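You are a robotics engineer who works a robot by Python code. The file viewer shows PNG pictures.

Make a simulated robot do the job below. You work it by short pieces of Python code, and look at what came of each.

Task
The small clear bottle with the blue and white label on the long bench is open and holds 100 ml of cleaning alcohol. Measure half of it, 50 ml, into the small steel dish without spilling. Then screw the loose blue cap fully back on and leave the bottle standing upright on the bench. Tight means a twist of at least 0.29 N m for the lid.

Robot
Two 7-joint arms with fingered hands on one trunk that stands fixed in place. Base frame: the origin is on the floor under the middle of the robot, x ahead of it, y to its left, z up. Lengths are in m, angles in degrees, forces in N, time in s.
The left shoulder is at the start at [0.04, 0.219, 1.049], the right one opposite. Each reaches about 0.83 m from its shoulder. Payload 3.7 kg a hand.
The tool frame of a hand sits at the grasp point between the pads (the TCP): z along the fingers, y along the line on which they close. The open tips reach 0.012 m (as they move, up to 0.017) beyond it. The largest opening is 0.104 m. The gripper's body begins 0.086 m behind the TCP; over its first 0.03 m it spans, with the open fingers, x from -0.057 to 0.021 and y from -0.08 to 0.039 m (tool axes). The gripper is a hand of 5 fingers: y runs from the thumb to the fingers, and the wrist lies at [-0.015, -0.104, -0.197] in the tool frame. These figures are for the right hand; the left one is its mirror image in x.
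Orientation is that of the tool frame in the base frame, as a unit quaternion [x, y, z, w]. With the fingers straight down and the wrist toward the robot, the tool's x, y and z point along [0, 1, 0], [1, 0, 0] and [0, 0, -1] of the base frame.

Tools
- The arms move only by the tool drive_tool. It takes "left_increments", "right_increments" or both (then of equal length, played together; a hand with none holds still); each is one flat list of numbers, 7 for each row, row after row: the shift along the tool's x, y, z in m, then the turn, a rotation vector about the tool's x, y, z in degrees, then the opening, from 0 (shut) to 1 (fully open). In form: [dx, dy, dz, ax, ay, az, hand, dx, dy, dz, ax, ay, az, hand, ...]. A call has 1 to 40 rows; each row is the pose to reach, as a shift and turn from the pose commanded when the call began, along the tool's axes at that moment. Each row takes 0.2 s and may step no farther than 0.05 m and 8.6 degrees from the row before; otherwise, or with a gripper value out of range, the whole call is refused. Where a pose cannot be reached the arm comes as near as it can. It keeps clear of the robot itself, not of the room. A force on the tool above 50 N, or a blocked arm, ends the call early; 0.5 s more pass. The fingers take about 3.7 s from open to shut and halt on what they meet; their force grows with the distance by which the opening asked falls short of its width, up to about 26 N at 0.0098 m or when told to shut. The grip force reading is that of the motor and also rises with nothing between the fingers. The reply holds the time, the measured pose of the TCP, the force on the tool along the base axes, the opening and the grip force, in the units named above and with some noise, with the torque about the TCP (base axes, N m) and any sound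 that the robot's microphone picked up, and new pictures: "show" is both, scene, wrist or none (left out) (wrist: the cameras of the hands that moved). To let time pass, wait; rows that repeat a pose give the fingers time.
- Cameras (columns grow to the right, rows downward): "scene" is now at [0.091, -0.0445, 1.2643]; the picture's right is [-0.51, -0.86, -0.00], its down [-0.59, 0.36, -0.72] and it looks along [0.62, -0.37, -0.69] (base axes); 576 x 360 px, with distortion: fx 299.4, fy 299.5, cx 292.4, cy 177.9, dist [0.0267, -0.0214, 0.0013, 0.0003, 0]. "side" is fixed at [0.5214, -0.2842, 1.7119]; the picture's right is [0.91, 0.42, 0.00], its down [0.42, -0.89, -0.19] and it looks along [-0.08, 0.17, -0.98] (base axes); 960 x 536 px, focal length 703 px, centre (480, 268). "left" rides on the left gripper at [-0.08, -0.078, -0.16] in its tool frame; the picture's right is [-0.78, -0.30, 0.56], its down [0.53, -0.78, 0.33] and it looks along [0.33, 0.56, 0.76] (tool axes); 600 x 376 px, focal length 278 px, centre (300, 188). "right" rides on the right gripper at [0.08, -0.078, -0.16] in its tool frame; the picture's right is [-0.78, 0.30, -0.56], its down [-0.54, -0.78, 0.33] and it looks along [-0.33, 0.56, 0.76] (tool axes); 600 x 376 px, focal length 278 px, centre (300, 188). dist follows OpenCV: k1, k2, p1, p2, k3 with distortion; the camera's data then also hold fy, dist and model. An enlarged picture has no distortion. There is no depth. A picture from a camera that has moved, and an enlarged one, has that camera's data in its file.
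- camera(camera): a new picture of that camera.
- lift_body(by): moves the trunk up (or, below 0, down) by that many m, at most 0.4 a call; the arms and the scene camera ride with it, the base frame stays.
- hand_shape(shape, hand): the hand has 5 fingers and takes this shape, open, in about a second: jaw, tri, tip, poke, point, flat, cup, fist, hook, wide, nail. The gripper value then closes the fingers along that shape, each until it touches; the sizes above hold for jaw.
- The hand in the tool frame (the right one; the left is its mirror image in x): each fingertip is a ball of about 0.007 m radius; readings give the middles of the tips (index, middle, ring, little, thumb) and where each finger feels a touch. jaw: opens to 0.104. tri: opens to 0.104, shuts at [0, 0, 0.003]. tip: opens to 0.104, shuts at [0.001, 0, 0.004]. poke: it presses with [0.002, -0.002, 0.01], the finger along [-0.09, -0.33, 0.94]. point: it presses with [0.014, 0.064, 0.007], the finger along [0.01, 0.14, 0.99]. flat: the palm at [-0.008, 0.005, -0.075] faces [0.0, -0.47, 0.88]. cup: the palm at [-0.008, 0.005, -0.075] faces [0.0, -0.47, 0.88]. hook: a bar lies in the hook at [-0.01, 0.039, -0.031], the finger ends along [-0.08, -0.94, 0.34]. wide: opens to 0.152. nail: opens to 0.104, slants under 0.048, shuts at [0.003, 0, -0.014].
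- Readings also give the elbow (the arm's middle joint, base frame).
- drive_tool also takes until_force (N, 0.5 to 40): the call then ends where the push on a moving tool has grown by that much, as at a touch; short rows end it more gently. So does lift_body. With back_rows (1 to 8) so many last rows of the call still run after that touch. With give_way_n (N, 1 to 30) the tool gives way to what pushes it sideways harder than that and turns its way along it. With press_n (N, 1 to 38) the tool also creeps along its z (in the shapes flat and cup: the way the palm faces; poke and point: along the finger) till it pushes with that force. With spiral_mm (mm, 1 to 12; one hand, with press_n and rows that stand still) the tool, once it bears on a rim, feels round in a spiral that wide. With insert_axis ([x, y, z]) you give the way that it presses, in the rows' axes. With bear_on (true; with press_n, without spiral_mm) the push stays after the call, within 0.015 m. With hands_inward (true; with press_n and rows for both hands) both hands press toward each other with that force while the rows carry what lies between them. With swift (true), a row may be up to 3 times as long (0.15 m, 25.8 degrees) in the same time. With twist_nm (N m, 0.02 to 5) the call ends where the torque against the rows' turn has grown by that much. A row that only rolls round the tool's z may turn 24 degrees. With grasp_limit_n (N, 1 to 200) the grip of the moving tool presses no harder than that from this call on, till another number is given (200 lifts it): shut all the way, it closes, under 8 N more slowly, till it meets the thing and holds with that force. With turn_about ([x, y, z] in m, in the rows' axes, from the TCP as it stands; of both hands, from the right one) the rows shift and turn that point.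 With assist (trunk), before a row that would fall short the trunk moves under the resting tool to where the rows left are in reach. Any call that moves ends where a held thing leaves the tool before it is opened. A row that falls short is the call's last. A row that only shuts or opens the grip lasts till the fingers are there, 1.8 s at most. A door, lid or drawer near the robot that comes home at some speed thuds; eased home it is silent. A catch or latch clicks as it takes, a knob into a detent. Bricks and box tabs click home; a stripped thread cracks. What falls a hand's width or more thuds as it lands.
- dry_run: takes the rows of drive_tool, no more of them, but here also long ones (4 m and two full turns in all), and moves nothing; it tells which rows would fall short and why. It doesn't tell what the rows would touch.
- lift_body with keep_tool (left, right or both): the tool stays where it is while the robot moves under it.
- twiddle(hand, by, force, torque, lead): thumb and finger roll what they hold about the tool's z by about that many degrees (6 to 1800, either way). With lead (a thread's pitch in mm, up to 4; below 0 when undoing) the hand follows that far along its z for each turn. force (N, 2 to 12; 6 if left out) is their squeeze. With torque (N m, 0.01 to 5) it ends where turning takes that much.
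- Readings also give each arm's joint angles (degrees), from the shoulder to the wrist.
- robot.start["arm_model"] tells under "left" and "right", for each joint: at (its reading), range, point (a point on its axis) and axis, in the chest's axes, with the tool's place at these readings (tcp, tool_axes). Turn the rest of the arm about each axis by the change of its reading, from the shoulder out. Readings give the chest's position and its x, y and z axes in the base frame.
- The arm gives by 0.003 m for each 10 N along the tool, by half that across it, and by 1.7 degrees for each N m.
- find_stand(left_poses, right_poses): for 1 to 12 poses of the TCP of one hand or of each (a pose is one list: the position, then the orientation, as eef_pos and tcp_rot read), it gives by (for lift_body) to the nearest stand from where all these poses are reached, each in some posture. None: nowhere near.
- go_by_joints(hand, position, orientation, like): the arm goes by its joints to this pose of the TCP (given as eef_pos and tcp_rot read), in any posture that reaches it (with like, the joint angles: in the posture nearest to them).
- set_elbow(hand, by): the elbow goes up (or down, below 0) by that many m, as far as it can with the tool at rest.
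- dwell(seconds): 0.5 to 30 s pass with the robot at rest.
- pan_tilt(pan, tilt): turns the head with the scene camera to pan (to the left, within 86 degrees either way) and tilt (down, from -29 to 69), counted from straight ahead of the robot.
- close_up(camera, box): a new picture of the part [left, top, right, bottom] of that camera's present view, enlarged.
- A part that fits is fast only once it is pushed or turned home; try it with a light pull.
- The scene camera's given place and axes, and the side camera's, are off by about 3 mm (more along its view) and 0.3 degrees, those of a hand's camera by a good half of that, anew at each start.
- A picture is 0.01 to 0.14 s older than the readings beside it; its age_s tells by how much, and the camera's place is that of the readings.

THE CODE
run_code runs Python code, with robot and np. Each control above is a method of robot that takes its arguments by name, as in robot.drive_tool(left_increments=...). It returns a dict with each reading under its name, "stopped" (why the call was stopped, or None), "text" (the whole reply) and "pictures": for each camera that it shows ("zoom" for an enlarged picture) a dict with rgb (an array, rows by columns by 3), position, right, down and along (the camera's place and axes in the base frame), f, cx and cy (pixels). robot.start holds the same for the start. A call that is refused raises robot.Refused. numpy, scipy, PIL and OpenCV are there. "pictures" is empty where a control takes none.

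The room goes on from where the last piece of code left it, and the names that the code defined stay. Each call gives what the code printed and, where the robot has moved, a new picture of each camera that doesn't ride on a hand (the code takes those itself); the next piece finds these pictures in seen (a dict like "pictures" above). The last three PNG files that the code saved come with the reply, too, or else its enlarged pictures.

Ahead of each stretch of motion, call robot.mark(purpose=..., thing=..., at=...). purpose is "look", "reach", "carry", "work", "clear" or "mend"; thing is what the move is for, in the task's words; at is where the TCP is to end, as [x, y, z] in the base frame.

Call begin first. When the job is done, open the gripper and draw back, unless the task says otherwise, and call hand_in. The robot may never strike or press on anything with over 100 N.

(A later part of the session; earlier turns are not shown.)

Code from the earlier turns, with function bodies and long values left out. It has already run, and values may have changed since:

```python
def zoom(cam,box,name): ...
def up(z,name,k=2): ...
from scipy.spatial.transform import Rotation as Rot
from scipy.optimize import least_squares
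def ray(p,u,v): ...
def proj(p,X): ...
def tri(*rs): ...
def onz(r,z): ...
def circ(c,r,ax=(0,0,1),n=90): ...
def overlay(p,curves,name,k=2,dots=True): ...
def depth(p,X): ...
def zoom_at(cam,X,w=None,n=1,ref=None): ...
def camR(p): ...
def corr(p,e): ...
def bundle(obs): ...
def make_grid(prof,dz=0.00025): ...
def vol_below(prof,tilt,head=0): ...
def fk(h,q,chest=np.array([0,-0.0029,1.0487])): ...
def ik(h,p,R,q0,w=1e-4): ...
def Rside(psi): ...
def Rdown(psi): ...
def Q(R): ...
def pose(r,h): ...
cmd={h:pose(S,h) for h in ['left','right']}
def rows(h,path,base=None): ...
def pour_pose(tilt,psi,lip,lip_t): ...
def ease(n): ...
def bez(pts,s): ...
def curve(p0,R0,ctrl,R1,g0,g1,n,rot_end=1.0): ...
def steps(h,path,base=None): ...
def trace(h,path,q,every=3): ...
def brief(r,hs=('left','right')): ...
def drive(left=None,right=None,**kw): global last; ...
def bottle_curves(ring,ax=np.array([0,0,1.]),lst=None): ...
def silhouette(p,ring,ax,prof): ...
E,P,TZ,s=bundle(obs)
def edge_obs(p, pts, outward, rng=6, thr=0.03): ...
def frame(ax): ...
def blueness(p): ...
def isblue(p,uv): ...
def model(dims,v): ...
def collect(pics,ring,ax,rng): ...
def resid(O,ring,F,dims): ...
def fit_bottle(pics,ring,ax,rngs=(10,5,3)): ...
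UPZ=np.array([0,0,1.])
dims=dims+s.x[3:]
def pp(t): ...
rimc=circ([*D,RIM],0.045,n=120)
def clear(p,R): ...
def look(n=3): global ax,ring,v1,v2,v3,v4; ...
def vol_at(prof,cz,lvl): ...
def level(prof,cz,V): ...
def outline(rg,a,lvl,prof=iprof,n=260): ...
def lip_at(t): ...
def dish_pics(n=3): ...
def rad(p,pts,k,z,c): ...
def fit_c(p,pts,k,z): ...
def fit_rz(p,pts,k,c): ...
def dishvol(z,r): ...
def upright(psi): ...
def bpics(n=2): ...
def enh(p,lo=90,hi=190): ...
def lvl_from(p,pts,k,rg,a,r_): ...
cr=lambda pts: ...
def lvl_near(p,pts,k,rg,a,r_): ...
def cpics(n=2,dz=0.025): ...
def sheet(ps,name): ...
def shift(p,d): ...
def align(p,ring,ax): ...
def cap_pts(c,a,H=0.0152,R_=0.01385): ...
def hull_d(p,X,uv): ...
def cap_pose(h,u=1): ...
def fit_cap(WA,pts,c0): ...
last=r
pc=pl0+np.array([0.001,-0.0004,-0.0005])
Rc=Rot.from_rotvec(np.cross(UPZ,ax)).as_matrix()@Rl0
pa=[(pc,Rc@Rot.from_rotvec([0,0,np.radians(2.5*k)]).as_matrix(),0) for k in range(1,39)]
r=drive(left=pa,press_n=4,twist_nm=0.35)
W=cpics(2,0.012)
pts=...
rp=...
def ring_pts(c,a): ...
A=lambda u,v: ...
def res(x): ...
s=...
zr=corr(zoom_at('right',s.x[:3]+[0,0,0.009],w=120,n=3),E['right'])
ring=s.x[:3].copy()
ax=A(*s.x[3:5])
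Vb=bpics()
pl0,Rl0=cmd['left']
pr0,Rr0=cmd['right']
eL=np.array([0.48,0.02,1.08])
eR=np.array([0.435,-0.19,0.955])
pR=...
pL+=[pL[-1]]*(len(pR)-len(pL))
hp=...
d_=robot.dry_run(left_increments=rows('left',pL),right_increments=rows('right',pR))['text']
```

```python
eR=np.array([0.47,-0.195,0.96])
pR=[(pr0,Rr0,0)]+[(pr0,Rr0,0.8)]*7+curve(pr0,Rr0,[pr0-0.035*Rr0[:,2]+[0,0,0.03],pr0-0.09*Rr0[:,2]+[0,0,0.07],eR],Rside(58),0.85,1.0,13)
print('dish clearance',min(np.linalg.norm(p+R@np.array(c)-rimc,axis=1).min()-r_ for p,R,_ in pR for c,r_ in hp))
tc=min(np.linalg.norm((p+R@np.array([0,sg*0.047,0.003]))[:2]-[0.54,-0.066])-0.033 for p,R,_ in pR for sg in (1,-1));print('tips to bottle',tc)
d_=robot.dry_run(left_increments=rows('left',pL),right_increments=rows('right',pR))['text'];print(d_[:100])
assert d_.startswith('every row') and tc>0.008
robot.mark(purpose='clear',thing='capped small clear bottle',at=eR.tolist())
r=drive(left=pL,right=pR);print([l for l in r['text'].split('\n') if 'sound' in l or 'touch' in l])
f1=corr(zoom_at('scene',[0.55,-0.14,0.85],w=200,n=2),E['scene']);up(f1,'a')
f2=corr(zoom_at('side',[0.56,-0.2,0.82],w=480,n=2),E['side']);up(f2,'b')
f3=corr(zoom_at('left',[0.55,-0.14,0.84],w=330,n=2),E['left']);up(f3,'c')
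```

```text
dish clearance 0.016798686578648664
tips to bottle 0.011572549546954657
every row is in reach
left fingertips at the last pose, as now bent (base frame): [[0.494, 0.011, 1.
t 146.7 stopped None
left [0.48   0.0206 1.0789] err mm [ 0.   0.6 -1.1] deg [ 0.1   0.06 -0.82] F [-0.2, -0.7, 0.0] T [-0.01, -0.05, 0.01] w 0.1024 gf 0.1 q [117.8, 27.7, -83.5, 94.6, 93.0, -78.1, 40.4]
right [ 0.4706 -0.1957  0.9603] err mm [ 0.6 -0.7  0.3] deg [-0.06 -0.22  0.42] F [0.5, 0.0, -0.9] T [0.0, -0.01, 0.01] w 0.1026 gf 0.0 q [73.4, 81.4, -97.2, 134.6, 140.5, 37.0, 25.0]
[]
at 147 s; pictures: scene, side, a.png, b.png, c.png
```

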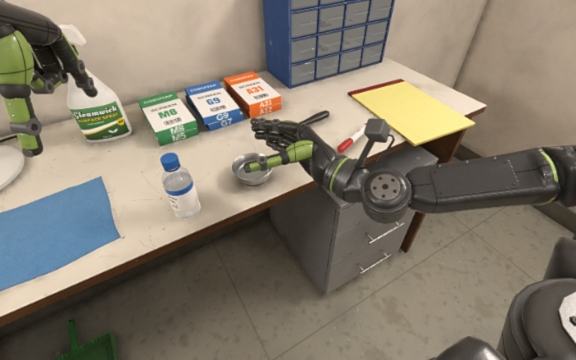

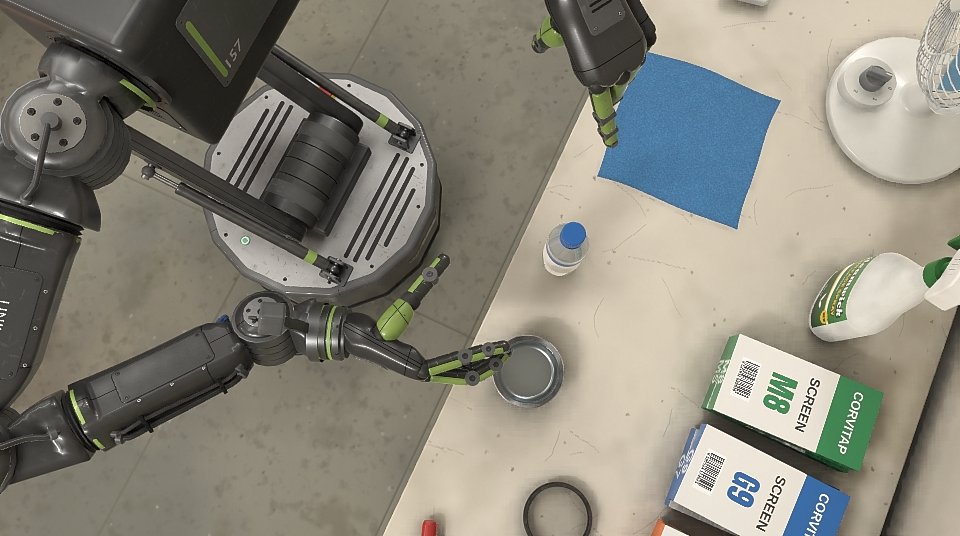

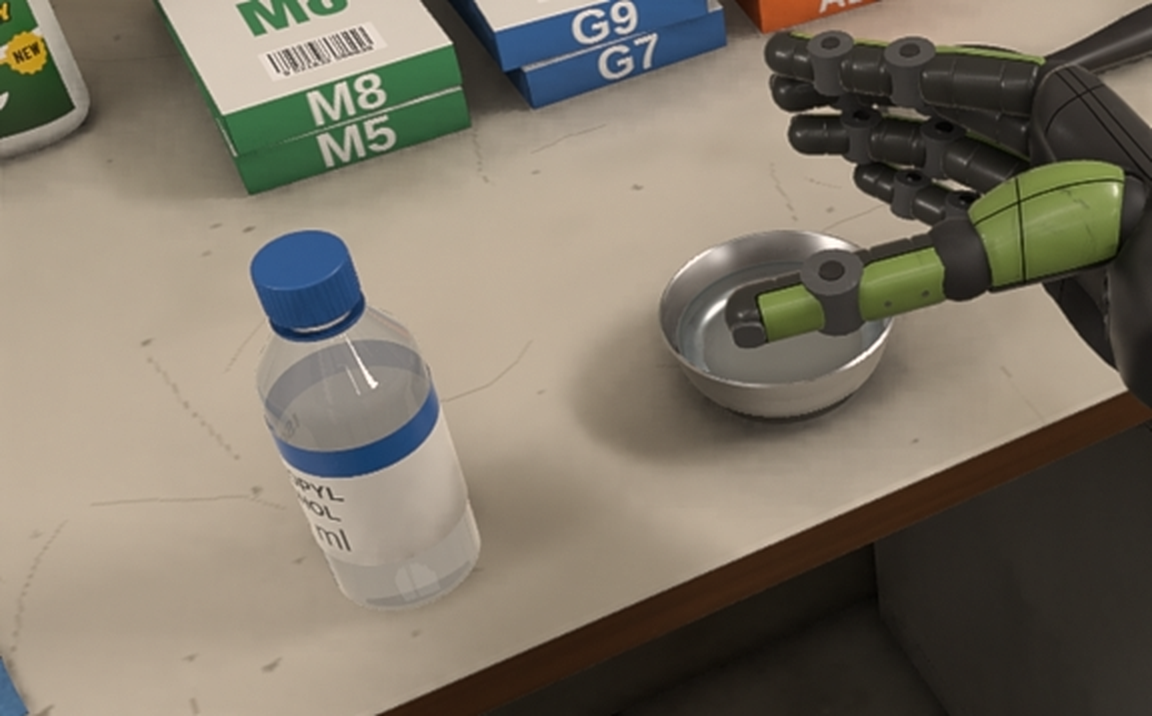

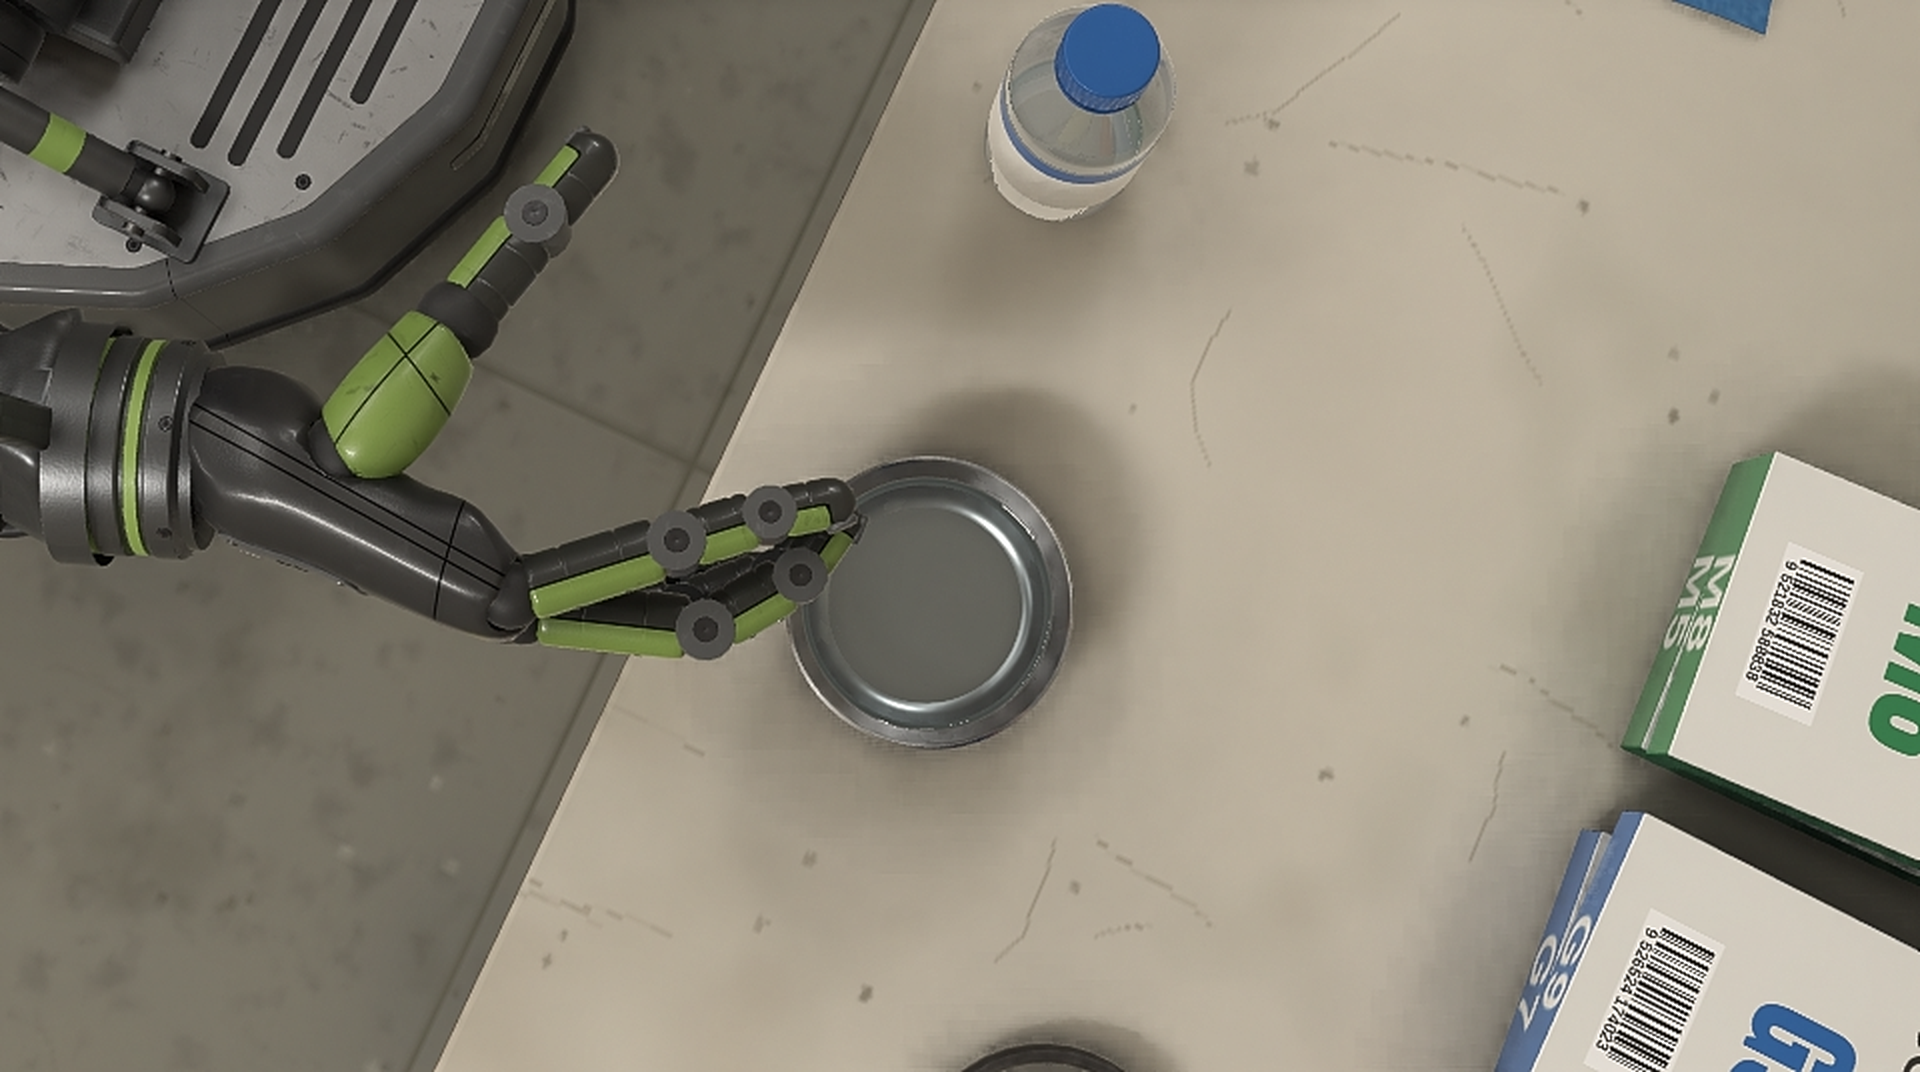

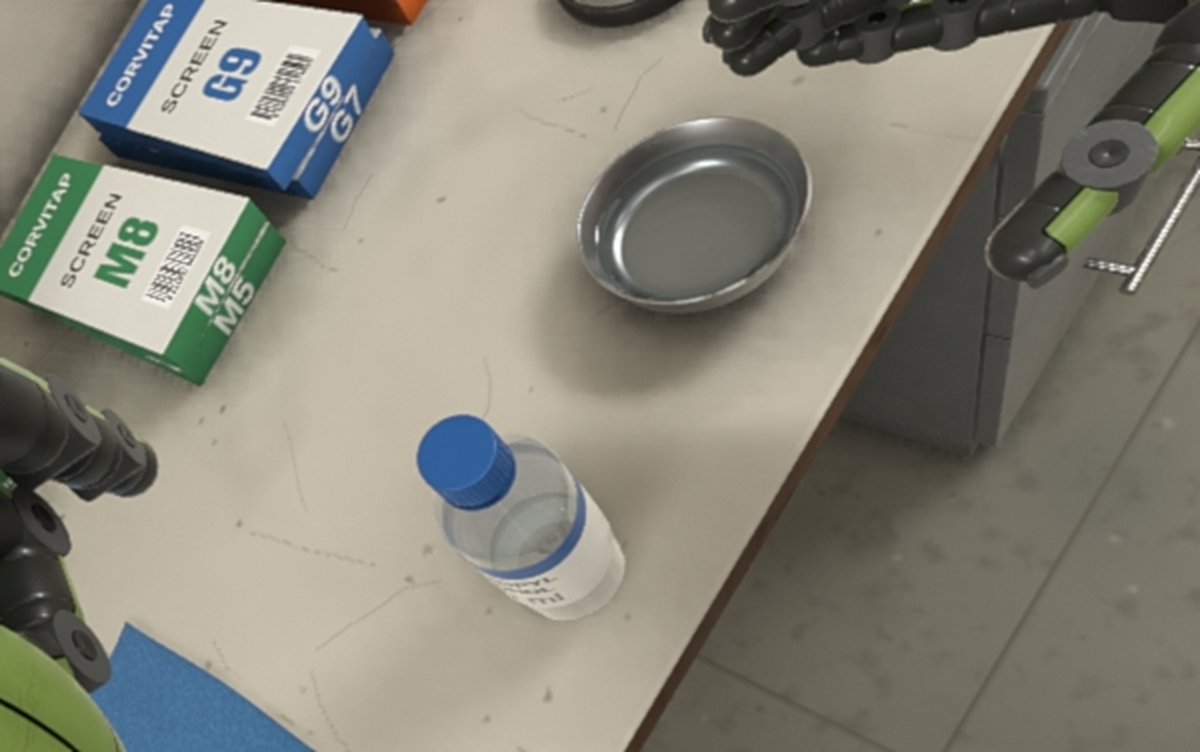

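```python
zl2=corr(zoom_at('left',[0.539,-0.067,0.87],w=110,n=4),E['left'])
rg,a,k,e=fit_bottle([zl2,corr(zoom_at('scene',[0.539,-0.067,0.88],w=110,n=2),E['scene']),corr(zoom_at('side',[0.539,-0.067,0.88],n=2),E['side'])],np.array([0.539,-0.067,0.9165]),UPZ,(16,8,4,3));print(rg,a,k,e)
overlay(enh(zl2,70,200),[circ(rg+UPZ*dz,rr,UPZ,70) for dz,rr in [(dims[0],0.0252),(-0.0833,0.024)]],'a')
```

```text
[ 0.5378 -0.0664  0.9169] [-0.0009  0.0004  1.    ] 344 0.27
at 147 s; pictures: a.png
```

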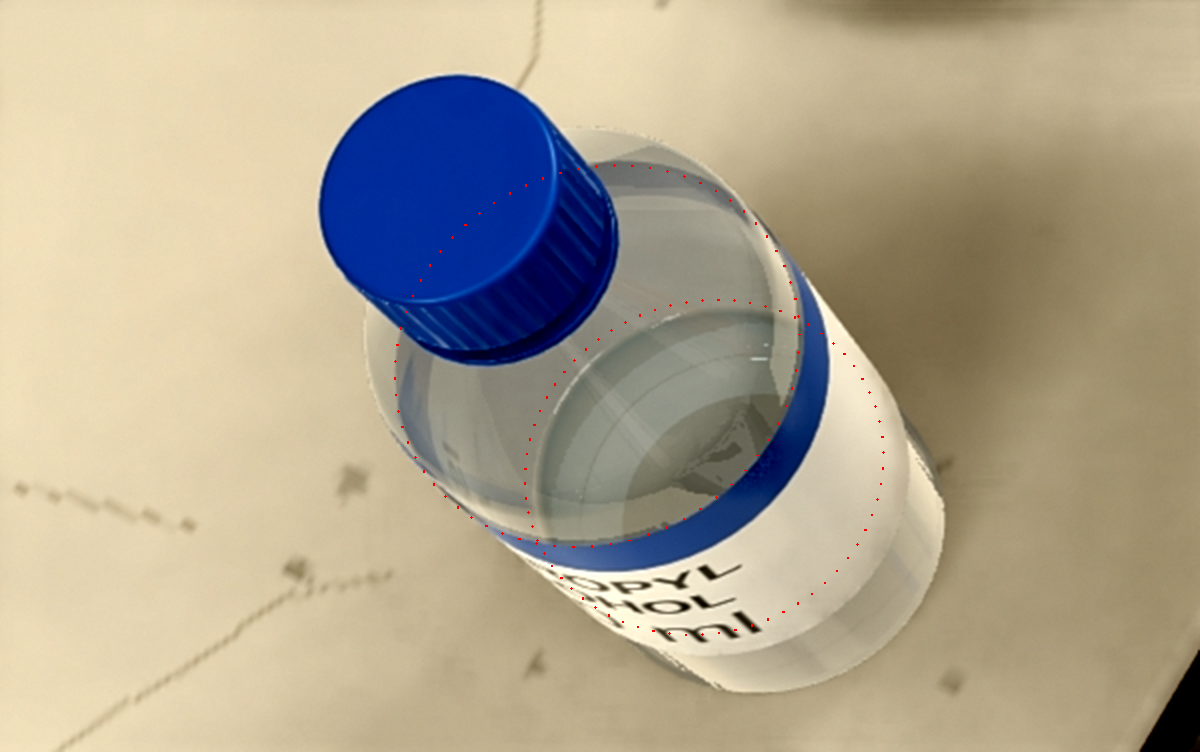

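Request:
hand_in()

```text
Handed in.
```

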